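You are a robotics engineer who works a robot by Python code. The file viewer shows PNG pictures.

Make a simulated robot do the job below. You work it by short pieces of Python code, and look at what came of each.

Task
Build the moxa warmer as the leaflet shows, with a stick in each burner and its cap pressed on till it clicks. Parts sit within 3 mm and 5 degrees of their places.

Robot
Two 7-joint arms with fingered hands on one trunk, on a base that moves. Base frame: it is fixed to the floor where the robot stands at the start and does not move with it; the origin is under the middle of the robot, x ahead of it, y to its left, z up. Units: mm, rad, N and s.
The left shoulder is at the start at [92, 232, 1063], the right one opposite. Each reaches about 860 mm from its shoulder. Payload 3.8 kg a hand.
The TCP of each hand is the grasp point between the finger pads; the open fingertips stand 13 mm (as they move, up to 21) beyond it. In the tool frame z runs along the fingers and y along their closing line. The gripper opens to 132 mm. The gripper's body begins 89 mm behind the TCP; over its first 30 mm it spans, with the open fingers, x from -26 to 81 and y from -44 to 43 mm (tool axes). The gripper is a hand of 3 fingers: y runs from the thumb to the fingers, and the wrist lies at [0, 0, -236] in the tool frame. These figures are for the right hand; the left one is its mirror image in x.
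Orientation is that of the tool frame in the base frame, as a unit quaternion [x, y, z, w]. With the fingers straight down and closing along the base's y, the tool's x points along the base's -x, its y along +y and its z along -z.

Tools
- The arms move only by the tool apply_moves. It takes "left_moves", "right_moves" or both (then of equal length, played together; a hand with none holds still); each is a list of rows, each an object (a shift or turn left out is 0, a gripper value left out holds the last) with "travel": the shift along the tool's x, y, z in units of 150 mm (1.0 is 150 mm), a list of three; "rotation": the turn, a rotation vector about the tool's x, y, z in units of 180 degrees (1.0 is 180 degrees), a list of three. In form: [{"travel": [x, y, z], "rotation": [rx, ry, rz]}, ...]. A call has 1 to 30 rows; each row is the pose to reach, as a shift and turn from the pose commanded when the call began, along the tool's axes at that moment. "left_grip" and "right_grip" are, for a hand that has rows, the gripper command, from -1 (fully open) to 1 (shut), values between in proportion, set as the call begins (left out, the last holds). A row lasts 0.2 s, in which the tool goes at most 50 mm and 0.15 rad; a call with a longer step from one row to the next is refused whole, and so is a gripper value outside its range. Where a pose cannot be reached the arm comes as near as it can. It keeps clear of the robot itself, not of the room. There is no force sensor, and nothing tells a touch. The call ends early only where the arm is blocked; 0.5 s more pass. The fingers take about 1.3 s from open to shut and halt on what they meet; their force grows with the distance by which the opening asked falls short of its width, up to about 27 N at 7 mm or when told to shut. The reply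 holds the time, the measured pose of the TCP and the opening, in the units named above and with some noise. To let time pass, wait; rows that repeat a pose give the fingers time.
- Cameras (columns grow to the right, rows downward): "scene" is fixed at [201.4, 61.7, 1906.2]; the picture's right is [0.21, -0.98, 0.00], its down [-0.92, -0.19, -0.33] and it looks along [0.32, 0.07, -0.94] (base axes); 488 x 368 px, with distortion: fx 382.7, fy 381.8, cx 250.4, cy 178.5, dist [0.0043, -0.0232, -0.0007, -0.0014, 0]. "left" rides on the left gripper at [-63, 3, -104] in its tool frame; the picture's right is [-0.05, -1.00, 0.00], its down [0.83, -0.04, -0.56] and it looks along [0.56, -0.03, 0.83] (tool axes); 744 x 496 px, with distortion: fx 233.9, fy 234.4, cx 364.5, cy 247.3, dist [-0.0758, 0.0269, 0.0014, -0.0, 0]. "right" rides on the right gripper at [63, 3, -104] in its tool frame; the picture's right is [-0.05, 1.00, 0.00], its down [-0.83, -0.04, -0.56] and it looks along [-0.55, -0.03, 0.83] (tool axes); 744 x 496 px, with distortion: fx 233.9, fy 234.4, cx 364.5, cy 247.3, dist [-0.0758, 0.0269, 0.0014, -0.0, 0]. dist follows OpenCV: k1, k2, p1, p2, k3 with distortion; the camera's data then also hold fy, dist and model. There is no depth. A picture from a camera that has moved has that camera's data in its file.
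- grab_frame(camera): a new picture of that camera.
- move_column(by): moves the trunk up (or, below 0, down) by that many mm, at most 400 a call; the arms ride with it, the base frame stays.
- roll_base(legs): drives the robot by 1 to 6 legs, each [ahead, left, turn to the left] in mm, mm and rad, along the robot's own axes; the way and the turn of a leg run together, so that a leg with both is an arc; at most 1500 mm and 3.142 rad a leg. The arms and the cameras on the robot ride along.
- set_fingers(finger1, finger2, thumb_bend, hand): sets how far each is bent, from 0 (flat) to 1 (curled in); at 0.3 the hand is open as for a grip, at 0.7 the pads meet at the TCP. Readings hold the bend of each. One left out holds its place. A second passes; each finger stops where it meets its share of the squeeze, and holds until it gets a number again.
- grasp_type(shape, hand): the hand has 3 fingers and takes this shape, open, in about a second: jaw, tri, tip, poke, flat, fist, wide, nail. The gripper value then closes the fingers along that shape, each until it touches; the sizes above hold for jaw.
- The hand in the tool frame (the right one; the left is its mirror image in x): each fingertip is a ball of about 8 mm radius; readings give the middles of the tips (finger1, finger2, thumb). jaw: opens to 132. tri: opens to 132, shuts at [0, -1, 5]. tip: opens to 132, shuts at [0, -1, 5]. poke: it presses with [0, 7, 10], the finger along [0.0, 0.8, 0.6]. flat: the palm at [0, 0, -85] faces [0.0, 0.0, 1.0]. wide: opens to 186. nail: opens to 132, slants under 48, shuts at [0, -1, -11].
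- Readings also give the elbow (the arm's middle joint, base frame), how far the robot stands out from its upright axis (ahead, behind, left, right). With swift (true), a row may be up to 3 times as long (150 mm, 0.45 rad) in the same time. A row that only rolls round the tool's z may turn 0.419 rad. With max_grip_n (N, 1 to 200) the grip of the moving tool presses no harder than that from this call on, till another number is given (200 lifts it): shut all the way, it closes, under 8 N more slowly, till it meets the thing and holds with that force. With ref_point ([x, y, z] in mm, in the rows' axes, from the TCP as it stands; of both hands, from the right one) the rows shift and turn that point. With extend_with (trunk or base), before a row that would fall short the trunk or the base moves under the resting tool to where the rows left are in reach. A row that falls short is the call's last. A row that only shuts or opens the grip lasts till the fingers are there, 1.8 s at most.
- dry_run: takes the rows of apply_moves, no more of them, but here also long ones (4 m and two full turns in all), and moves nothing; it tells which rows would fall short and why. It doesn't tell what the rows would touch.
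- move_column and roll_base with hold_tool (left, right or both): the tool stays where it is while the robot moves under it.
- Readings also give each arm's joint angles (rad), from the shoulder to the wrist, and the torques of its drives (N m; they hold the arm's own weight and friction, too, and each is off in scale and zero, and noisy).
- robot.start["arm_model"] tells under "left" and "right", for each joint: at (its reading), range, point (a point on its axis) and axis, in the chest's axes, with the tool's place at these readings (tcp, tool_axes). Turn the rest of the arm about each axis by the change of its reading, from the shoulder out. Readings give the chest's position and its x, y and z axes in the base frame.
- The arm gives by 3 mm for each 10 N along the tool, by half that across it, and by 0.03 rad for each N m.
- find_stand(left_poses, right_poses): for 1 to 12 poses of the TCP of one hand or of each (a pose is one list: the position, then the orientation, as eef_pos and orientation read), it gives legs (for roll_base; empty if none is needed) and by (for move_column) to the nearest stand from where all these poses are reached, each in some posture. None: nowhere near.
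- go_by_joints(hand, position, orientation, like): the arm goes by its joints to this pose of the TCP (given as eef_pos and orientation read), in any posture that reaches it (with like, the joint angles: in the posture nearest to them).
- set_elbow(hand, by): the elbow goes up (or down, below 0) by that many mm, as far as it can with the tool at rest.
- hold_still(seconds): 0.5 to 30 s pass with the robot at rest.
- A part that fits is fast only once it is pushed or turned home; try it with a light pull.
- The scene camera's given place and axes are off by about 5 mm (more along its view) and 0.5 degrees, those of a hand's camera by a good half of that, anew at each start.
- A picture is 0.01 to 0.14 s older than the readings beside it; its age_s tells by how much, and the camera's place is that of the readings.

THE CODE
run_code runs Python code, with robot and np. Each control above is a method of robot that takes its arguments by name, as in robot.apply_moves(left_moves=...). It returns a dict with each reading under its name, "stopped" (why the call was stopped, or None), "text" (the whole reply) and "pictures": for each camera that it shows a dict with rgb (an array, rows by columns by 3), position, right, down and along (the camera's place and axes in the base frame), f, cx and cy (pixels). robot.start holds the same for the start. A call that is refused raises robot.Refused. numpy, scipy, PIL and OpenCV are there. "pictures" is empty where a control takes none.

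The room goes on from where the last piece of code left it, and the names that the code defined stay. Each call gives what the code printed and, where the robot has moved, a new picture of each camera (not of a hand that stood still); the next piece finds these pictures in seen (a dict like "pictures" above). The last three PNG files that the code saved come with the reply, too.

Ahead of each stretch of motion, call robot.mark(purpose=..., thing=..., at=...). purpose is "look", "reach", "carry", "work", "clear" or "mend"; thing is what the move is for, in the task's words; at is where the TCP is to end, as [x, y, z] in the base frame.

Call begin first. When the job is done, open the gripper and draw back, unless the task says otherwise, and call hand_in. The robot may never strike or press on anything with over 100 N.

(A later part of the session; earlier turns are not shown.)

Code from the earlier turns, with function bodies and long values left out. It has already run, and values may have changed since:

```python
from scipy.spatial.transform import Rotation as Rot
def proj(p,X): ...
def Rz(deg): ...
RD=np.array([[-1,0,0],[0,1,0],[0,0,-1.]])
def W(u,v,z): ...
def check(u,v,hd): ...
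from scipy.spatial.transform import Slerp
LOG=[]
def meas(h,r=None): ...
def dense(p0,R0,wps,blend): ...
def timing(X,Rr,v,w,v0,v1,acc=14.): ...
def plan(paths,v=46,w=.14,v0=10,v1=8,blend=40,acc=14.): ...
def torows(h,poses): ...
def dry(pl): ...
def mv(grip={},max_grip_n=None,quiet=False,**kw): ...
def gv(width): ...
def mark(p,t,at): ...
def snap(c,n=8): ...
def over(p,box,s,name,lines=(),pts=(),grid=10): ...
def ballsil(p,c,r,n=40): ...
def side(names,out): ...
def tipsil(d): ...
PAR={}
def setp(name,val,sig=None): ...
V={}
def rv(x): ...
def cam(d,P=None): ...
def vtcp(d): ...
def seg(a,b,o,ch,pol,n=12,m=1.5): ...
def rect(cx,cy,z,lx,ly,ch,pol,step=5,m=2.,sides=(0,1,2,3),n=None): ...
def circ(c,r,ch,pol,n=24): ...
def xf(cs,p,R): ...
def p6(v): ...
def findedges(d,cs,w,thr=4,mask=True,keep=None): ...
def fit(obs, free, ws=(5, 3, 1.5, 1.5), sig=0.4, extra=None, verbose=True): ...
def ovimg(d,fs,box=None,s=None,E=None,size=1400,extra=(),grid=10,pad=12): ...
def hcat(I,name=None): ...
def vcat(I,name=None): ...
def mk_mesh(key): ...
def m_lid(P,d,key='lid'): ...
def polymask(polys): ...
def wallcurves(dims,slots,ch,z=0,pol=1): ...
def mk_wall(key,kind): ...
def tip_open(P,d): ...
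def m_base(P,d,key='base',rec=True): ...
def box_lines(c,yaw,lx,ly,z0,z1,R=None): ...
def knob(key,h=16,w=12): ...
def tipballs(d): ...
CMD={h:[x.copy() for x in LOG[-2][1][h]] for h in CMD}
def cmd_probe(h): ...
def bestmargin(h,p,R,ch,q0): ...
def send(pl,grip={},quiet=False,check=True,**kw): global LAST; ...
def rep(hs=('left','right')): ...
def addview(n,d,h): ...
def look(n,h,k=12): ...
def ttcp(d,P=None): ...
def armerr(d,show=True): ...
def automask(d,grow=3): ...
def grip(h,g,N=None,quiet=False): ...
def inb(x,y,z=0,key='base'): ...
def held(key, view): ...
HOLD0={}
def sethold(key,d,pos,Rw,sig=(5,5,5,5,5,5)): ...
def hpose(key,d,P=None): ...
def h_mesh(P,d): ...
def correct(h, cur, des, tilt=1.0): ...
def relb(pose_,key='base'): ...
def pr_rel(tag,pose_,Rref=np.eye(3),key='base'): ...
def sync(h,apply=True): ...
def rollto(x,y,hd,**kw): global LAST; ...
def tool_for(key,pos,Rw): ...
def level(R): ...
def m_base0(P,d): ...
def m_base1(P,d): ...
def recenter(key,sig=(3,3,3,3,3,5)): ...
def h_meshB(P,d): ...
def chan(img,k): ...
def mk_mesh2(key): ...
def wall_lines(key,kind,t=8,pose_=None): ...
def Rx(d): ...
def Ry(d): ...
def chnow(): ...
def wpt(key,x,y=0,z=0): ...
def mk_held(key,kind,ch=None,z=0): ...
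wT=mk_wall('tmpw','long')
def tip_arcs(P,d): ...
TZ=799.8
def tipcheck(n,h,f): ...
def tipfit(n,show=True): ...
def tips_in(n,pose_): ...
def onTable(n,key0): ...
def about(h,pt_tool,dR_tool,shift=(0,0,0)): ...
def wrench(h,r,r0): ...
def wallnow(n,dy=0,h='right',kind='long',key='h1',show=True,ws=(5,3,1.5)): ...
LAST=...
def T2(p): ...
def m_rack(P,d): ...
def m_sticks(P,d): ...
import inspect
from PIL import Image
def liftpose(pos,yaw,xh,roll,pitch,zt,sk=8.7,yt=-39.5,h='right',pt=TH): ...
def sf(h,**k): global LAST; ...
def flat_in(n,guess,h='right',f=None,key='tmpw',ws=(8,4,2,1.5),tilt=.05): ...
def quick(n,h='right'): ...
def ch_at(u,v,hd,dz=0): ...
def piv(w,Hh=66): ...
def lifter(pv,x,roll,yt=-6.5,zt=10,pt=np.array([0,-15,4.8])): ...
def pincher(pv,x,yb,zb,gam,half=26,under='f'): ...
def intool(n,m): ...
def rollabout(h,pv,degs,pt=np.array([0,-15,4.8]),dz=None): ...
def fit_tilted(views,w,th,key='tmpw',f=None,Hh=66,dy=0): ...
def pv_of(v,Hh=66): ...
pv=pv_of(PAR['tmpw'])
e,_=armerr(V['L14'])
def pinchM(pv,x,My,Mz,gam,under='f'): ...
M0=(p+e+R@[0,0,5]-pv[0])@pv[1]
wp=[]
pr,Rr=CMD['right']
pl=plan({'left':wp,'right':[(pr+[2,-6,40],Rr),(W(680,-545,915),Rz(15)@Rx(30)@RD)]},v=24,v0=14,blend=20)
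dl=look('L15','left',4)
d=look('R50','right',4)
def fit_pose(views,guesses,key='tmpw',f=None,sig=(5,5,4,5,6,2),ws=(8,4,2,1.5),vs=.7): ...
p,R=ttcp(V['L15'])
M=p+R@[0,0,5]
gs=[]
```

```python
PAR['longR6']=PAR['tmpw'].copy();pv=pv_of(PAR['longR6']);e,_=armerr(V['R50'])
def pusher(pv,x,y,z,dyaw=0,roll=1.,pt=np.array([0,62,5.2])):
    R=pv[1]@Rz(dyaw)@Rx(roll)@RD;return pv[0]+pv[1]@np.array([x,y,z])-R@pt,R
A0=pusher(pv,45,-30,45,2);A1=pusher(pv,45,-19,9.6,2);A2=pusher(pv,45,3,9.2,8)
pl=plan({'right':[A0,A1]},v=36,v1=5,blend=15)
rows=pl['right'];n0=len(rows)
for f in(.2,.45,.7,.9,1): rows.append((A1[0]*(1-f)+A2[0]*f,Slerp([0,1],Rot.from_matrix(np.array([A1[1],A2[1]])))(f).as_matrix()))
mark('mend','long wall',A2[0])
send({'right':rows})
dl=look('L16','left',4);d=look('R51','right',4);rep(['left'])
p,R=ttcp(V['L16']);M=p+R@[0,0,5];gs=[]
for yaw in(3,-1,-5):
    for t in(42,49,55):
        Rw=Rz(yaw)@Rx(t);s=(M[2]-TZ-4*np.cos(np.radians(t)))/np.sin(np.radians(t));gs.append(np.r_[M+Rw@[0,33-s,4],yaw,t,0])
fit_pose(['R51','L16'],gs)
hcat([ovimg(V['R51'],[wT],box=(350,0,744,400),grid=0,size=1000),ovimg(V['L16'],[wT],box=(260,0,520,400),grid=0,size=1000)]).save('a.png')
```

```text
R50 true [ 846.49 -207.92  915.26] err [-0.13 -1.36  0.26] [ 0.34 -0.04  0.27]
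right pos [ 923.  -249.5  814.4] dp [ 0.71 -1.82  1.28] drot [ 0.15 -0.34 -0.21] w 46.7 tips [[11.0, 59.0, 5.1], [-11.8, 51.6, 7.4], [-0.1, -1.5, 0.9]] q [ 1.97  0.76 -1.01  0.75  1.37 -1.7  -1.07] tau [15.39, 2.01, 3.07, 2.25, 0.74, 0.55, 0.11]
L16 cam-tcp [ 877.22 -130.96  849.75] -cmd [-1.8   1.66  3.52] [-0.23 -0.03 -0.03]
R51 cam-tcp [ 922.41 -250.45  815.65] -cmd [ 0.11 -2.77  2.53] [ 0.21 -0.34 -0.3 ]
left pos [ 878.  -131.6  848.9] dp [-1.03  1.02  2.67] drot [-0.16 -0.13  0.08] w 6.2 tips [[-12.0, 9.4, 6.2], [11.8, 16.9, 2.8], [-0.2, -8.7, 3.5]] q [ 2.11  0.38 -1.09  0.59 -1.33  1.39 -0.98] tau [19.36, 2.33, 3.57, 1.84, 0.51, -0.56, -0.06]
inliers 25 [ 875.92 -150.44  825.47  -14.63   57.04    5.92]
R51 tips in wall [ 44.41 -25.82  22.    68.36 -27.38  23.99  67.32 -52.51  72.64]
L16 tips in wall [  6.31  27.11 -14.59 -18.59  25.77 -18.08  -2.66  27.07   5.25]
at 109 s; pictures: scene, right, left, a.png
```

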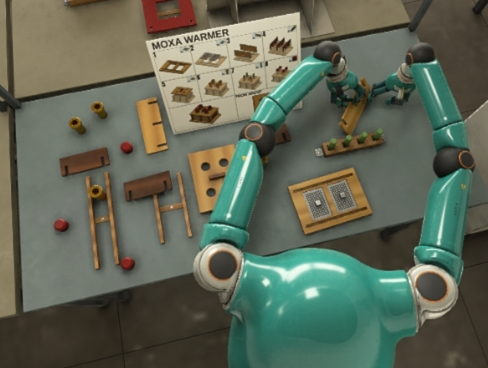

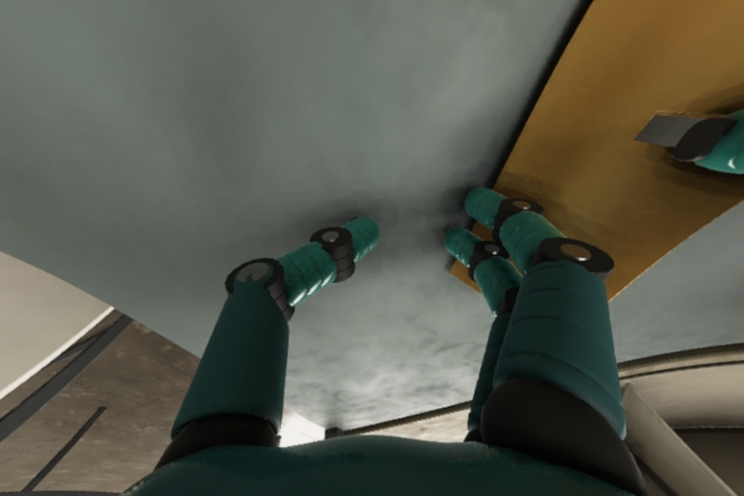

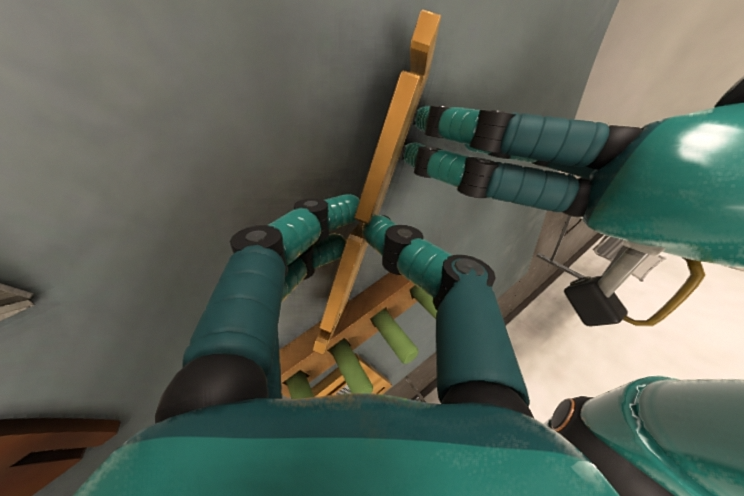

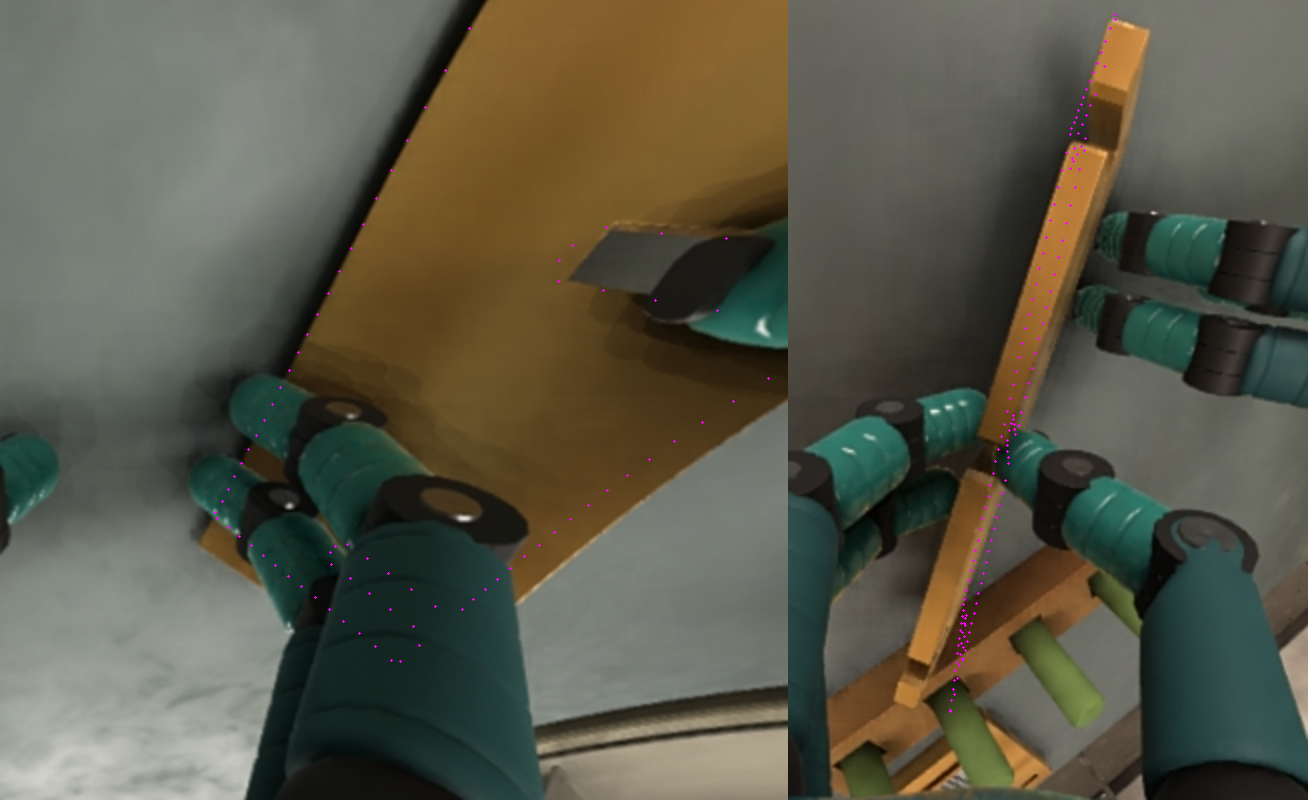

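```python
gs=[]
for yaw in(-8,-12,-16):
    for t in(45,50,55):
      for s in(54,59):
        Rw=Rz(yaw)@Rx(t);gs.append(np.r_[M+Rw@[2,33-s,4],yaw,t,0])
fit_pose(['R51','L16'],gs,sig=(3,3,3,3,4,1))
hcat([ovimg(V['R51'],[wT],box=(350,0,744,400),grid=0,size=1000),ovimg(V['L16'],[wT],box=(260,0,520,400),grid=0,size=1000)]).save('a.png')
pw,Rw=p6(PAR['tmpw']);print([T2(pw+Rw@[x,-33,z]) for x in(-95,95) for z in(0,-8)])
r=robot.grab_frame(camera='left');print(r.get('left_fingertips'))
```

```text
inliers 91 [ 875.58 -151.44  829.91  -15.3    46.93    0.04]
R51 tips in wall [ 44.58 -33.15   8.49  68.52 -35.59   7.72  71.17 -68.88  51.12]
L16 tips in wall [  6.78  26.8  -13.83 -18.38  26.65 -14.95  -0.23  23.44   6.51]
[array([ 642.49, -463.04,  805.86]), array([ 646.27, -458.58,  800.4 ]), array([ 787.43, -585.89,  805.74]), array([ 791.2 , -581.43,  800.28])]
None
at 109 s; pictures: a.png
```

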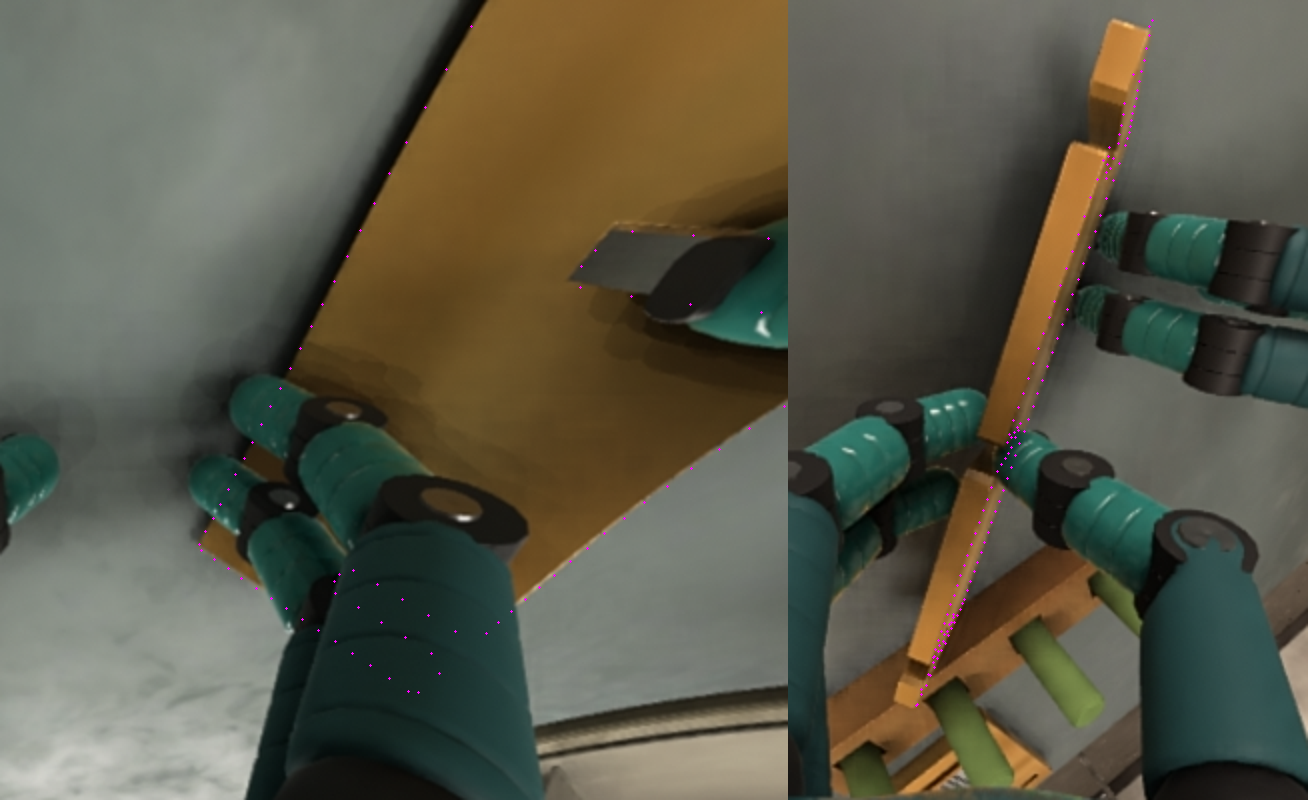

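```python
last=None
for r,c in LOG:
    for h in('left',):
        s=(r[h+'_shape'],tuple(np.array(r[h+'_fingertips'])[:,1].round()))
        if s!=last:print(round(r['time'],1),h,r[h+'_shape'],r[h+'_grip_width'],np.array(r[h+'_fingertips']).ravel())
        last=s
last=None
for r,c in LOG[:22]:
    for h in('right',):
        s=(r[h+'_shape'],tuple(np.array(r[h+'_fingertips'])[:,1].round()))
        if s!=last:print(round(r['time'],1),h,r[h+'_shape'],r[h+'_grip_width'],np.array(r[h+'_fingertips']).ravel())
        last=s
```

```text
2.5 left jaw 131.9 [-11.4  73.4   4.9  12.1  74.5   4.9   0.1 -75.8   4.2]
5.8 left tip 54.7 [-11.9  30.5   6.3  12.   30.2   5.6   0.5 -42.1   5. ]
7.5 left tip 29.5 [-11.8  22.8   5.5  12.4  23.    5.1  -0.5 -23.9   3.6]
21.7 left tip 9.0 [-11.5  13.2   4.7  12.1  11.1   4.    0.  -13.3   3.9]
24.0 left tip 8.1 [-11.5  13.2   4.7  11.7  10.6   4.   -0.1 -12.4   4.1]
29.0 left tip 8.0 [-11.5  13.2   4.7  11.5  10.1   4.8  -0.1 -12.4   4.1]
31.8 left tip 28.9 [-12.4  22.2   5.   12.1  20.5   5.   -0.2 -23.2   4.5]
34.2 left tip 36.9 [-11.5  26.1   5.1  11.9  26.3   4.7  -1.1 -27.6   3.9]
104.4 left tip 36.8 [-11.5  26.1   5.1  12.3  27.5   4.7  -1.1 -27.6   3.9]
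106.2 left tip 11.8 [-12.   10.3   5.4  12.5  23.6   5.3  -0.4 -12.3   3.8]
109.5 left tip 6.2 [-12.    9.4   6.2  11.8  16.9   2.8  -0.2  -8.7   3.5]
2.5 right jaw 132.2 [ 12.5  73.9   4.6 -12.   74.2   5.1  -0.4 -75.1   3.7]
5.8 right tip 54.0 [ 11.9  29.5   6.7 -12.1  29.3   6.3   0.1 -41.4   3.6]
7.5 right tip 28.7 [ 11.8  22.5   5.1 -11.9  23.4   4.4   0.7 -23.9   3.8]
9.6 right tip 8.3 [ 11.7  12.7   5.  -12.5  13.    5.1   0.2 -10.9   4.4]
14.2 right tip 24.4 [ 11.3  21.3   4.9 -13.   21.4   5.4  -0.4 -22.2   3.6]
34.2 right tip 85.0 [ 11.5  50.7   5.7 -11.8  51.2   5.5  -0.3 -52.4   5. ]
37.3 right tip 60.3 [ 11.9  38.3   5.1 -12.3  38.3   5.6   0.3 -40.2   4. ]
38.4 right tip 28.4 [ 11.7  16.2   2.6 -11.8  15.8   2.1  -0.1 -13.8  -0.1]
at 109 s; pictures: none, as the robot has not moved
```

```python
pw,Rw=p6(PAR['tmpw']);sethold('hL',V['L16'],pw,Rw,sig=(3,3,3,8,8,8));hLw=mk_held('hL','long')
Rb=Rz(PAR['base'][3])
def wall_goal(side,up,nsign=-1):
    n=Rb[:,0]*nsign;y=np.array([0,0,1.]);R=np.c_[np.cross(y,n),y,n]
    return inb(side*55.07,0,27+up)+4*n,R
gp,gR=wall_goal(1,22);H=tool_for('hL',gp,gR)
print(T2(H[0]),Rot.from_matrix(H[1]@RD.T).as_euler('ZYX',degrees=True))
def sl(Ra,Rb_,f): return Slerp([0,1],Rot.from_matrix(np.array([Ra,Rb_])))(f).as_matrix()
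p,R=CMD['left']
wl=[(p+[2,3,8],R),(p+[6,12,60],sl(R,H[1],.12)),(W(715,-470,960),sl(R,H[1],.4)),(np.r_[H[0][:2],965]+[25,0,0],H[1]),H]
pr,Rr=CMD['right'];OB=(W(552,-535,878),Rz(29)@Rx(46)@RD)
wr=[(pr+[-4,-25,12],Rr),(W(690,-665,870),sl(Rr,OB[1],.2)),(W(570,-640,890),sl(Rr,OB[1],.8)),OB]
pl=plan({'left':wl,'right':wr},v=44,blend=[4,25,40,40]);dry(pl)
# clearance of the wall's lower edge over the sticks
for P,Q in pl['left']:
    pw_,Rw_=P+Q@PAR['hL'][:3],Q@HOLD0['hL'];E=np.array([T2(pw_+Rw_@[x,-33,-4]) for x in np.linspace(-95,95,39)])
    m=(E[:,0]<645)&(E[:,0]>588)&(E[:,1]<-365)
    print(T2(P),'minz',E[:,2].min().round(),'over block',E[m,2].min().round() if m.any() else None, E[:,0].min().round())
```

```text
[ 511.14 -329.86  889.41] [-48.13 -11.81  11.49]
13 rows: every row is in reach
left fingertips at the last pose, as now bent (base frame): [[618.0, -85.0, 888.0], [607.0, -62.0, 887.0], [598.0, -88.0, 884.0]]
right fingertips at the last pose, as now bent (base frame): [[694.0, -219.0, 917.0], [717.0, -210.0, 911.0], [727.0, -252.0, 877.0]]
[ 744.65 -488.99  860.84] minz 813.0 over block None 650.0
[ 748.25 -485.56  888.07] minz 837.0 over block None 657.0
[ 742.26 -480.25  918.24] minz 862.0 over block None 658.0
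[ 726.94 -474.13  941.02] minz 881.0 over block None 652.0
[ 705.12 -462.03  956.46] minz 893.0 over block 893.0 641.0
[ 672.13 -439.34  961.18] minz 896.0 over block 896.0 619.0
[ 638.68 -415.42  962.11] minz 896.0 over block 898.0 597.0
[ 605.24 -391.51  963.03] minz 897.0 over block 900.0 576.0
[ 571.79 -367.59  963.95] minz 899.0 over block None 554.0
[ 540.68 -345.95  956.58] minz 895.0 over block None 536.0
[ 522.36 -335.09  926.84] minz 865.0 over block None 519.0
[ 515.01 -331.66  902.32] minz 841.0 over block None 512.0
[ 511.14 -329.86  889.41] minz 828.0 over block None 508.0
at 109 s; pictures: scene
```

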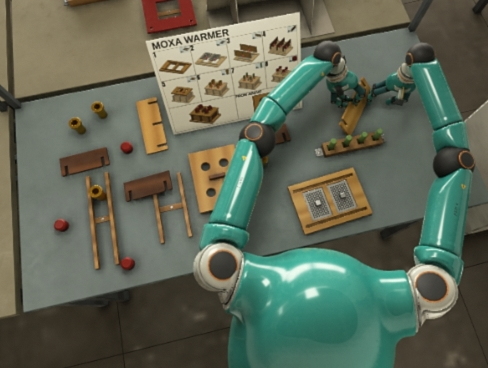

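```python
wl[-1]=(H[0]+[0,0,4],H[1])
mark('carry','long wall',wl[-1][0])
mv(left=wl,right=wr,v=42,blend=[4,25,40,40])
dl=look('L17','left',6);d=look('R52','right',6);print(LAST['time'])
ovimg(d,[hLw if False else m_base],box=(0,0,744,496),grid=0,extra=wall_lines('hL','long',pose_=hpose('hL',dl))).save('a.png')
ovimg(dl,[m_base,hLw],box=(0,0,744,496),grid=0).save('b.png')
```

```text
left pos [602.  -83.2 893.3] dp [-0.65 -0.26 -0.11] drot [ 0.21 -0.06 -0.06] w 6.6 tips [[-11.5, 7.9, 4.4], [12.6, 17.3, 3.8], [-0.4, -8.5, 3.8]] q [ 2.31  0.74 -1.24  2.15 -1.55  1.63 -0.55] tau [14.07, 3.5, 6.62, -1.77, -0.15, 0.05, -0.04]
right pos [ 725.4 -252.9  879.5] dp [-0.98 -1.31  1.5 ] drot [ 0.   -0.1   0.27] w 48.0 tips [[11.5, 59.4, 5.5], [-11.7, 57.7, 6.3], [-0.1, -1.5, 0.9]] q [ 1.46  1.25 -0.59  1.52  2.2  -1.67 -1.3 ] tau [11.11, 8.32, 5.93, 0.59, 0.85, 0.13, 0.04]
L17 cam-tcp [603.1  -83.43 893.7 ] -cmd [ 0.45 -0.49  0.29] [ 0.09 -0.   -0.01]
R52 cam-tcp [ 725.89 -253.06  879.01] -cmd [-0.49 -1.47  1.01] [ 0.01 -0.04  0.16]
112.6
at 113 s; pictures: scene, right, left, a.png, b.png
```

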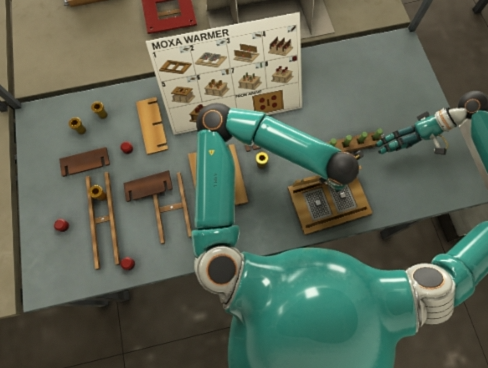

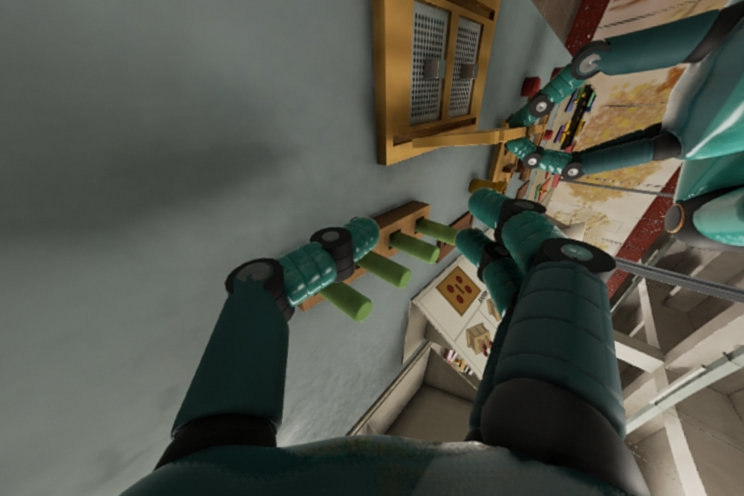

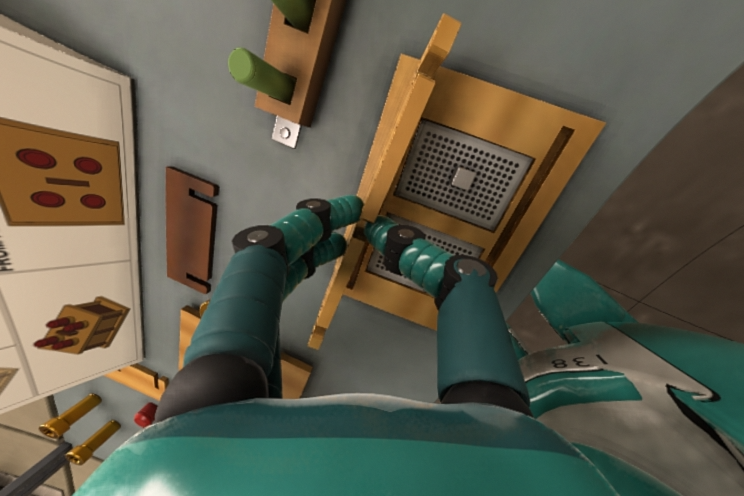

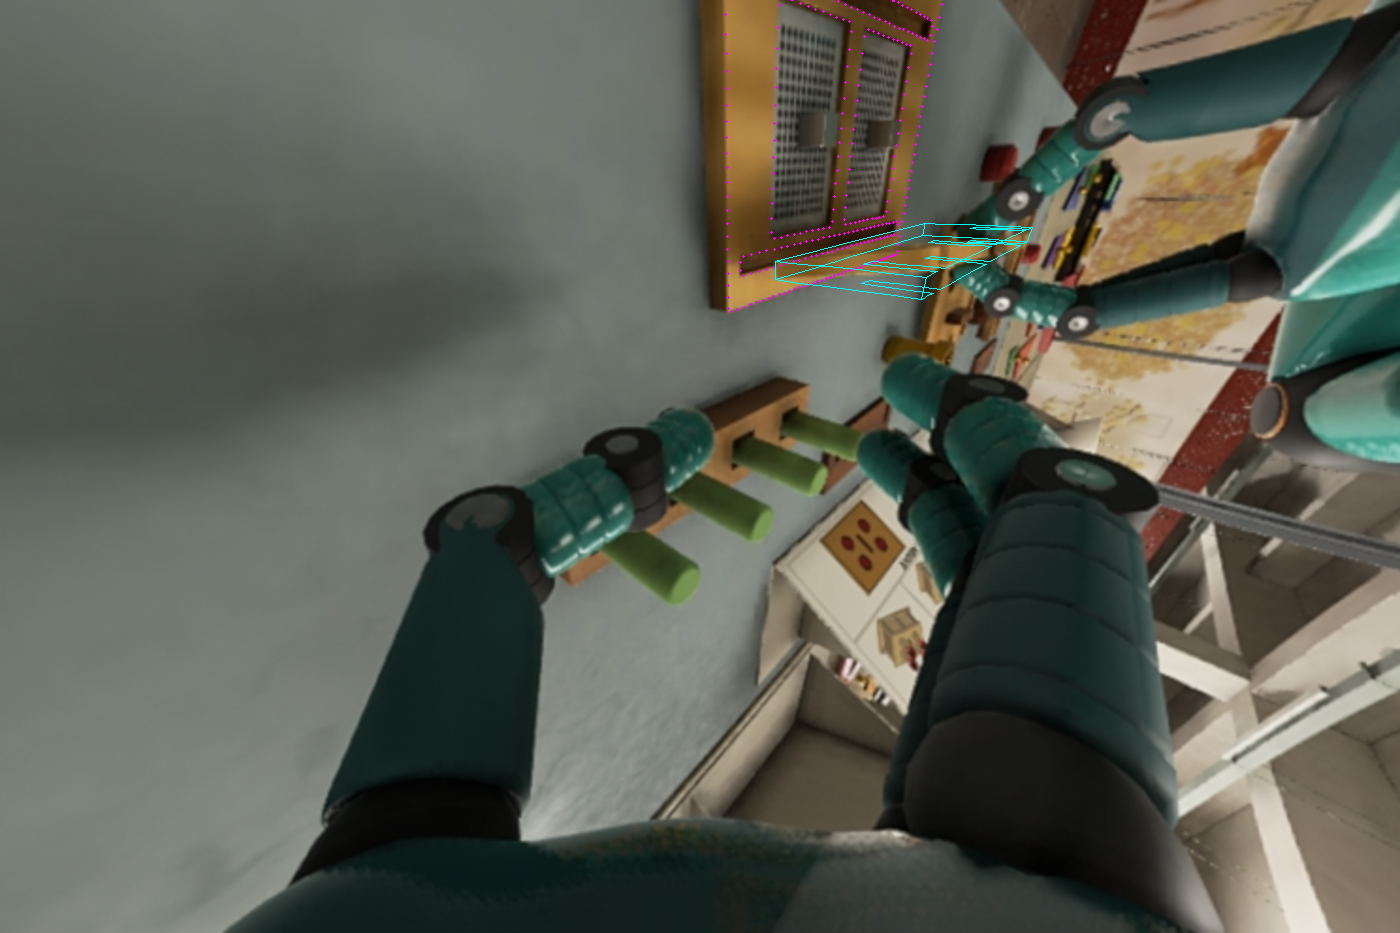

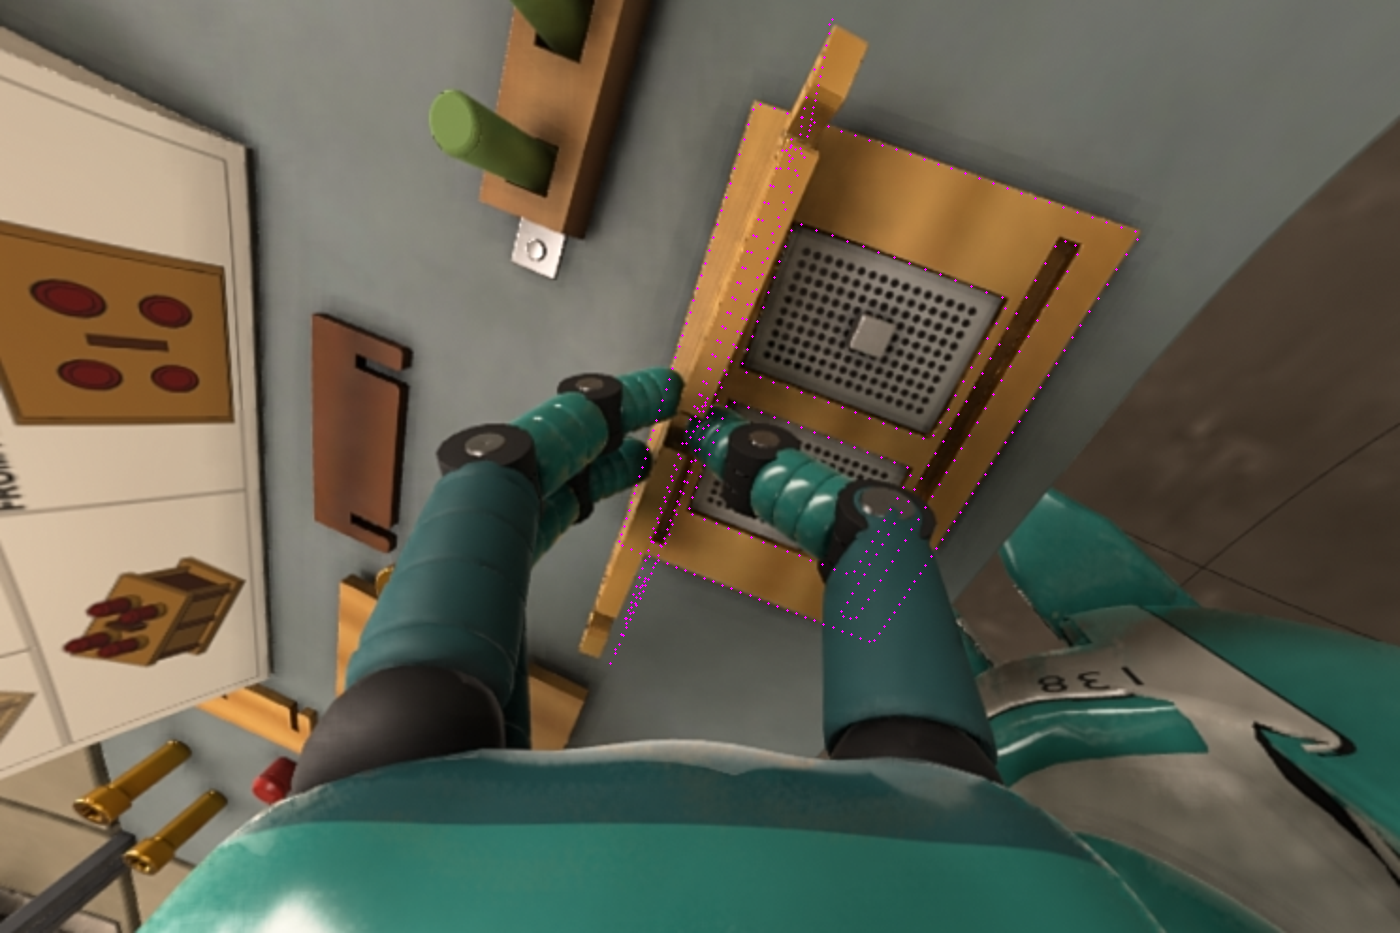

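```python
ovimg(V['R52'],[],box=(365,95,555,185),grid=10,size=1500).save('a.png')
hcat([ovimg(V['L17'],[],box=(380,0,480,120),grid=10,size=900),ovimg(V['L17'],[],box=(290,230,390,360),grid=10,size=900)]).save('b.png')
```

```text
at 113 s; pictures: a.png, b.png
```

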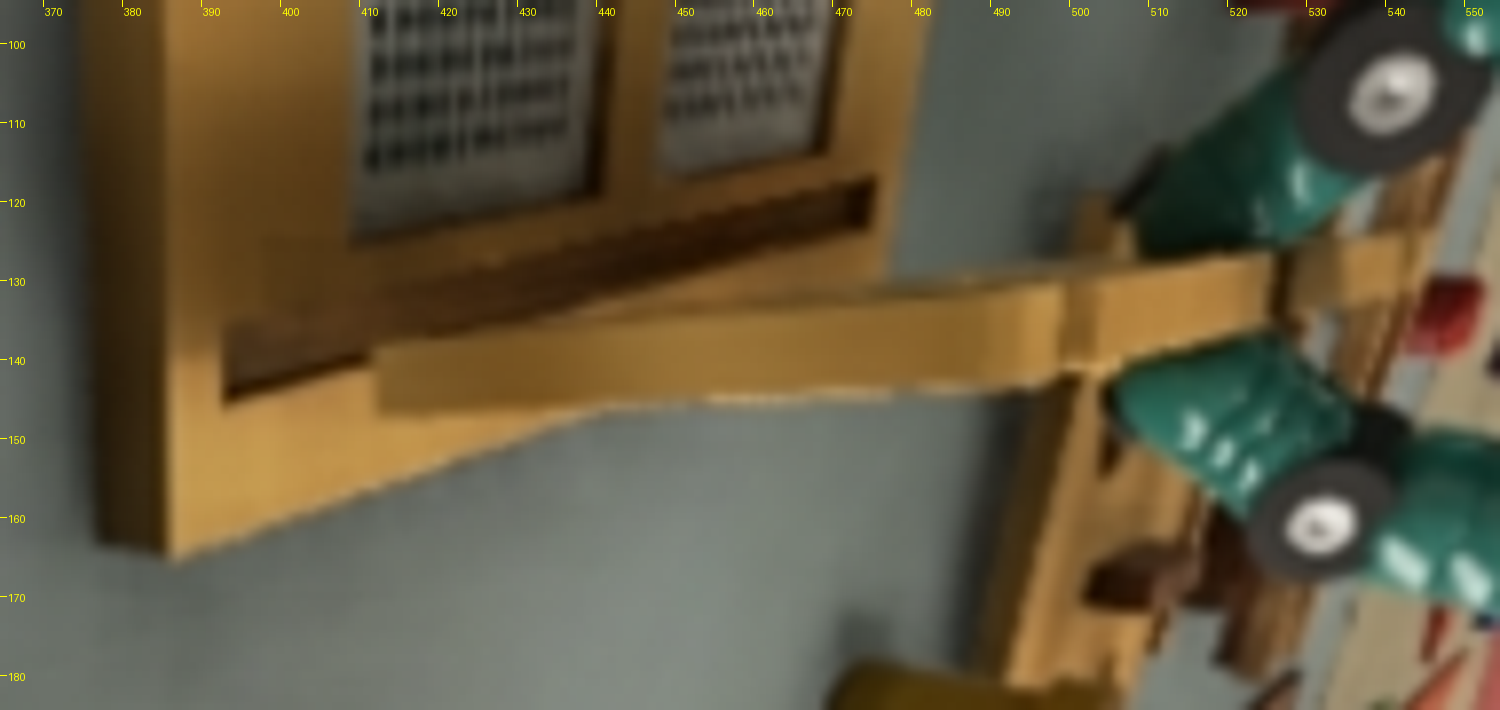

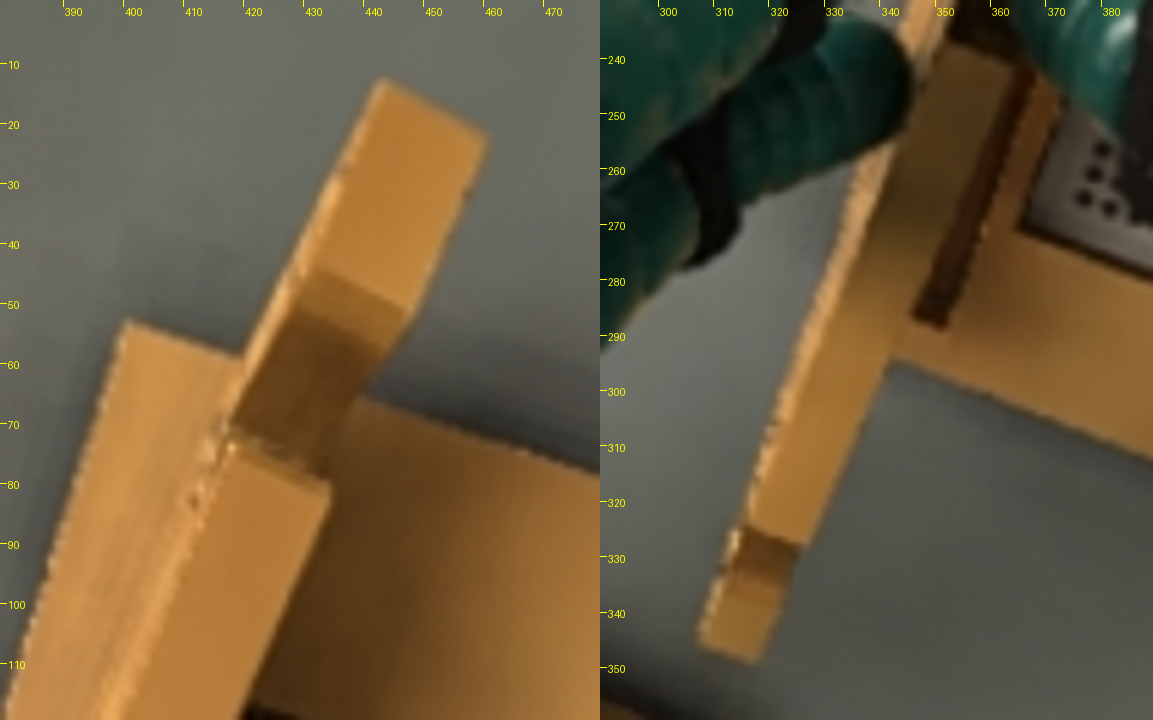

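```python
from scipy.optimize import least_squares
def wall_outline(kind,dims=None):
    L,H,sx,sw,sd,_=dims if dims is not None else PAR[kind+'d'];o=[(-L/2,H/2),(-L/2,-H/2),(L/2,-H/2),(L/2,H/2)];c=2.
    for k in((1,0,-1) if kind=='long' else(1,-1)):
        x=k*sx;o+=[(x+sw/2+c,H/2),(x+sw/2,H/2-c),(x+sw/2,H/2-sd),(x-sw/2,H/2-sd),(x-sw/2,H/2-c),(x-sw/2-c,H/2)]
    return np.array(o)
from matplotlib.path import Path as _P
```

```text
Traceback (most recent call last):
  File "code87", line 7, in <module>
    from matplotlib.path import Path as _P
ModuleNotFoundError: No module named 'matplotlib'
at 113 s; pictures: none, as the robot has not moved
```

```python
def wall_inside(kind,X):
    L,H,sx,sw,sd,_=PAR[kind+'d'];m=(np.abs(X[...,0])<L/2-.02)&(np.abs(X[...,1])<H/2-.02)&(X[...,2]<-.02)&(X[...,2]>-7.98)
    for k in((1,0,-1) if kind=='long' else(1,-1)):
        a=np.abs(X[...,0]-k*sx);m&=~((a<sw/2+.02+np.clip(X[...,1]-(H/2-2),0,9))&(X[...,1]>H/2-sd-.02))
    return m
_WE={}
def wall_edges(kind):
    if kind not in _WE:
        o=wall_outline(kind);cs=[]
        for a,b in zip(o,np.roll(o,-1,0)):
            l=np.linalg.norm(b-a)
            if l<5:continue
            t=(b-a)/l
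            for z in(0,-8):cs.append(seg((*a,z),(*b,z),(t[1],-t[0],1 if z==0 else -1),'c',0,max(2,int(l/4)),2))
        for i,a in enumerate(o):
            cs.append(dict(seg((*a,0),(*a,-8),(np.sign(a[0]),np.sign(a[1]),0),'c',0,3 if i<4 else 2,2.2),short=i>=4))
        _WE[kind]=cs
    return _WE[kind]
def occluded(kind,pose_,X,campos):
    p,R=pose_;A=(X-p)@R;C=(campos-p)@R;D=C-A;D/=np.linalg.norm(D,axis=1)[:,None]
    s=np.r_[.3,.7,1.5,np.arange(3,200,2.)];return wall_inside(kind,A[:,None]+D[:,None]*s[None,:,None]).any(1)
def mk_solid(posef,kind,others=(),shorts=False,minsep=2.5):
    # posef(P)->(p,R); visibility is fixed from PAR at the time edges are looked for
    def s_wall(P,d):
        po=posef(P);cs=xf([c for c in wall_edges(kind) if shorts or not c.get('short')],*po)
        if P is PAR:
            c0=cam(d);U=[]
            for c in cs:
                v=~occluded(kind,po,c['X'],c0['position'])
                for k2,f2 in others:v&=~occluded(k2,f2(P),c['X'],c0['position'])
                c['vis']=v;U.append(proj(c0,c['X']))
            for i,c in enumerate(cs):   # drop edges that run too close to another visible one
                for j,b in enumerate(cs):
                    if i!=j and b['vis'].any() and len(b['X'])>3:
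                        A,B=U[j][b['vis']][[0,-1]]
                        ta=U[i][-1]-U[i][0];tb=U[j][-1]-U[j][0]
                        if abs(ta@tb)>.9*np.linalg.norm(ta)*np.linalg.norm(tb):
                            Q=U[j][b['vis']];Q=np.concatenate([np.linspace(a_,b_,6) for a_,b_ in zip(Q[:-1],Q[1:])]) if len(Q)>1 else Q
                            c['near']=c.get('near',False)|(np.linalg.norm(U[i][:,None]-Q[None],axis=2).min(1)<minsep)
            for c in cs:c['vis']=c['vis']&~np.array(c.get('near',False))
        return cs
    return s_wall
def with_occ(f,others):
    def g(P,d):
        cs=f(P,d)
        if P is PAR:
            c0=cam(d)['position']
            for c in cs:
                v=np.ones(len(c['X']),bool)
                for k2,f2 in others:
                    for dd in(np.zeros(3),)+tuple(1.5*np.r_[np.eye(3),-np.eye(3)]): v&=~occluded(k2,f2(P),c['X']+dd+[0,0,.1],c0)
                c['vis']=v&c.get('vis',True)
        return cs
    g.__name__=f.__name__;return g
def rel(key,R0): return lambda P:(P[key][:3],R0@rv(P[key][3:]))
def pnp(pts,g,R0,prior=(20,20,20,20,20,20)):
    def res(x):
        p,R=x[:3],R0@rv(x[3:]);return np.r_[np.concatenate([proj(cam(V[n]),(p+R@np.array(X,float))[None])[0]-uv for n,X,uv in pts]),(x-g)/np.array(prior)]
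    r=least_squares(res,g);print('pnp',r.x,'res',r.fun[:-6]);return r.x
def ovs(n,fs,box=None,size=1400,grid=0):
    d=V[n]
    def vis(f):
        def g(P,d): return [dict(c,X=c['X'][c['vis']]) if 'vis' in c else c for c in f(P,d) if 'vis' not in c or c['vis'].any()]
        return g
    return ovimg(d,[vis(f) for f in fs],box=box,size=size,grid=grid)
def inbase(p,R):
    pb,Rb_=p6(PAR['base']);return (p-pb)@Rb_
for n in('R52','L17'):automask(V[n]);setp('v_'+n,np.zeros(6),[1.2]*3+[.15]*3)
gp,gR=wall_goal(1,26)
x=pnp([('R52',(95,-33,0),(412,138.3)),('R52',(95,-33,-8),(412.3,146.5)),('L17',(95,33,-8),(443,12.3)),('L17',(95,33,0),(460.7,21.7)),('L17',(-95,33,-8),(307,345)),('L17',(-95,33,0),(318.5,349))],np.r_[gp,0,0,0],gR)
setp('up',x,[3]*3+[3]*3);upf=rel('up',gR);sW=mk_solid(upf,'long');bO=with_occ(m_base,[('long',upf)])
recenter('base',[.3,.3,.05,.1]) if False else None
fit([(n,f) for n in('R52','L17') for f in(sW,bO)],['up','v_R52','v_L17'],ws=(3,2,1.2,1.2),verbose=2)
def report(side,kind='long'):
    p,R=upf(PAR)
    for X in((95,-33,-4),(-95,-33,-4),(0,33,-4)):print(X,inbase(p+R@X,R))
report(1)
ovs('R52',[sW,bO],box=(365,60,555,185),size=1500).save('a.png');ovs('L17',[sW,bO],box=(280,0,620,370)).save('b.png')
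```

```text
pnp [605.27 -84.82 863.67   6.95  -4.04   0.82] res [ 0.   -0.82 -0.13  0.87 -0.47 -0.02  0.48  0.05  0.39  0.13 -0.42 -0.08]
R52/s_wall n=39/338 med=0.34; R52/m_base n=214/360 med=0.16; L17/s_wall n=128/338 med=0.26; L17/m_base n=219/360 med=0.10
  up [604.92 -84.05 863.83   8.31  -4.18   0.69] +- [0.17 0.19 0.24 0.18 0.07 0.16]
  v_R52 [-0.18  0.77 -0.38 -0.03  0.09  0.04] +- [0.35 0.4  0.46 0.08 0.08 0.07]
  v_L17 [-0.82  0.11 -0.13 -0.04 -0.03  0.03] +- [0.39 0.38 0.18 0.1  0.09 0.07]
(95, -33, -4) [ 55.08 -94.48  20.45]
(-95, -33, -4) [69.03 95.   19.16]
(0, 33, -4) [52.56  1.4  85.11]
at 113 s; pictures: a.png, b.png
```

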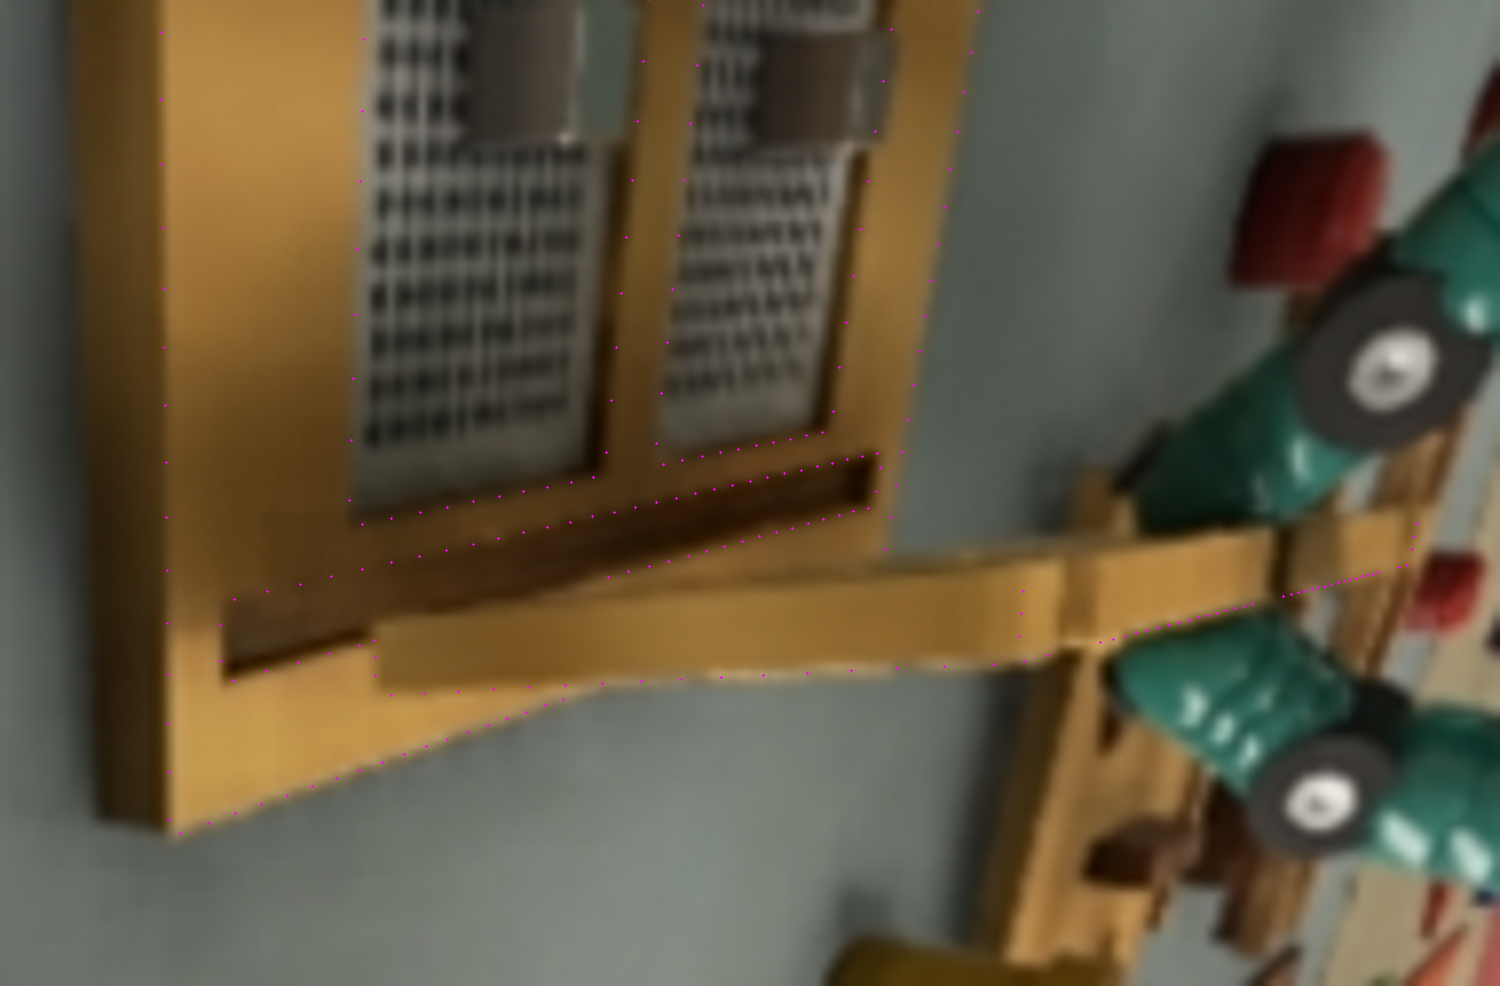

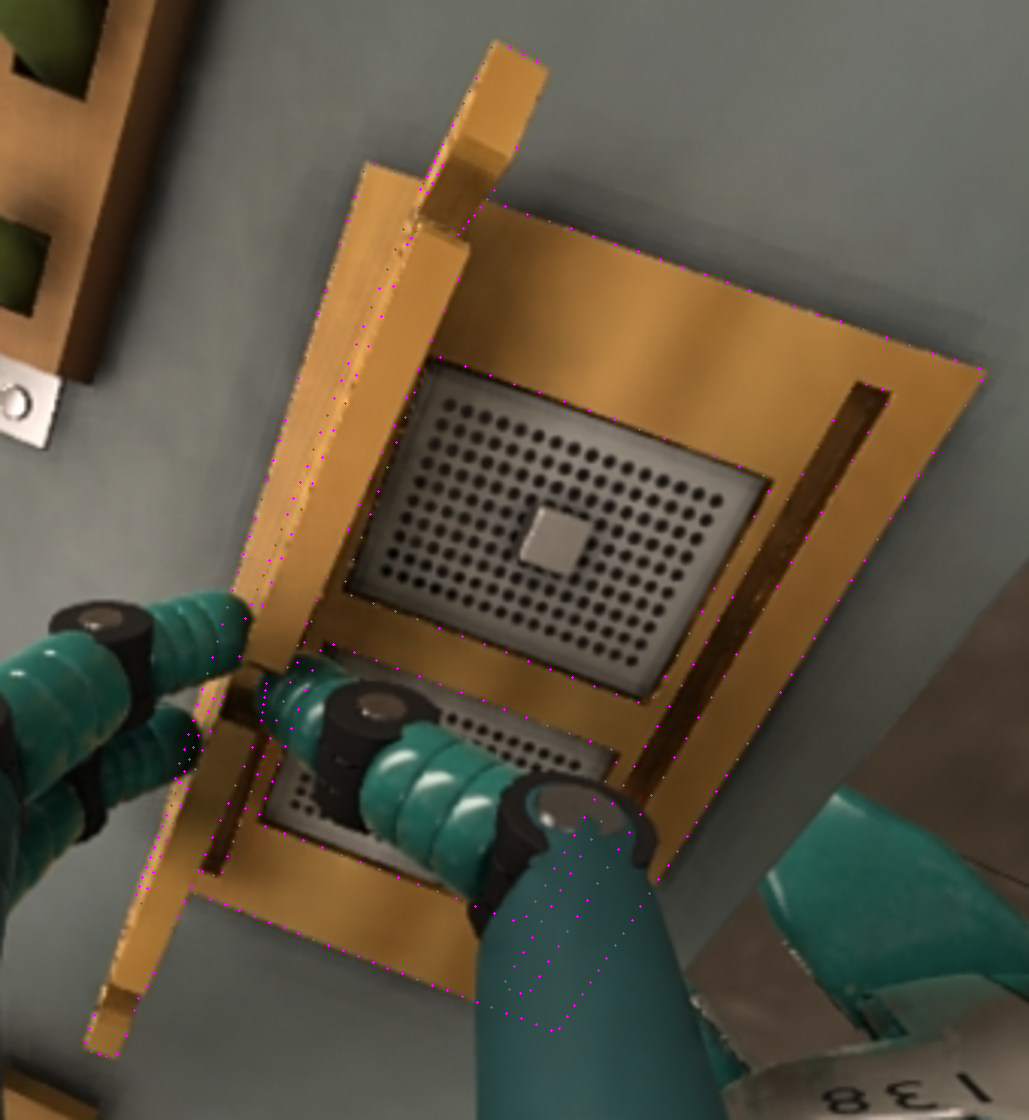

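```python
UPR={'R':gR}
def upfit(h,o,nh,no,goal,side,kind='long',others=(),ws=(3,2,1.2,1.2),extra_models=(),show=None,guess=None):
    global upf,sW,bO
    dh=look(nh,h,8);views=[nh]
    if o: look(no,o,8);views.append(no)
    for n in views:automask(V[n]);setp('v_'+n,np.zeros(6),[1.2]*3+[.15]*3)
    g=guess or goal;UPR['R']=goal[1]
    setp('up',np.r_[g[0],np.degrees(Rot.from_matrix(goal[1].T@g[1]).as_rotvec())],[3]*6);upf=rel('up',goal[1])
    sW=mk_solid(upf,kind,others);bO=with_occ(m_base,[(kind,upf)]+list(others))
    fit([(n,bO) for n in views],['v_'+n for n in views],ws=(3,1.5),verbose=False)
    fit([(n,f) for n in views for f in(sW,bO)+tuple(extra_models)],['up']+['v_'+n for n in views],ws=ws,verbose=1)
    p,R=upf(PAR);Lh=PAR[kind+'d'][0]/2;Hh=PAR[kind+'d'][1]/2;s=1 if kind=='long' else -1
    for X in((Lh,-Hh*s,-4),(-Lh,-Hh*s,-4),(0,Hh*s,-4)):print(X,inbase(p+R@X,R))
    armerr(V[nh]);tp,tR=ttcp(V[nh]);print('tips in wall',((np.array(V[nh]['tips'])@tR.T+tp-p)@R).ravel())
G=wall_goal(1,9);P=correct('left',upf(PAR),G)
mark('carry','long wall',P[0])
mid=(P[0]+[0,0,8],P[1])
mv(left=[mid,P],v=12,v0=6,v1=3,blend=5)
upfit('left','right','L18','R53',G,1)
ovs('R53',[sW,bO],box=(365,60,555,185),size=1500).save('a.png');ovs('L18',[sW,bO],box=(280,0,640,370)).save('b.png')
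```

```text
left pos [606.2 -83.5 878.1] dp [ 1.23 -0.22  0.63] drot [-0.17  0.13  0.11] w 6.6 tips [[-11.5, 7.9, 4.4], [12.6, 17.3, 3.8], [-0.4, -8.5, 3.8]] q [ 2.23  0.76 -1.22  2.09 -1.49  1.58 -0.57] tau [14.94, 3.38, 6.58, -0.88, -0.27, -0.14, 0.02]
L18 cam-tcp [604.23 -83.89 876.9 ] -cmd [-0.75 -0.61 -0.57] [-0.12 -0.03  0.13]
R53 cam-tcp [ 726.27 -252.81  878.95] -cmd [-0.12 -1.22  0.95] [ 0.04 -0.02  0.16]
L18/s_wall n=130/338 med=0.21; L18/m_base n=199/360 med=0.08; R53/s_wall n=119/338 med=0.12; R53/m_base n=184/360 med=0.18
  up [603.64 -85.76 848.1    0.25   0.11  -0.28] +- [0.16 0.21 0.27 0.13 0.07 0.17]
(np.float64(95.10969667042231), np.float64(-33.057269629797155), -4) [ 55.74 -94.7    2.64]
(np.float64(-95.10969667042231), np.float64(-33.057269629797155), -4) [55.37 95.52  3.56]
(0, np.float64(33.057269629797155), -4) [55.26  0.09 69.22]
L18 true [604.66 -83.28 877.41] err [-0.32 -0.   -0.06] [-0.11 -0.01  0.11]
tips in wall [  6.98  27.21 -13.74 -18.72  24.47 -15.     1.84  25.14   5.29]
at 114 s; pictures: scene, left, a.png, b.png
```

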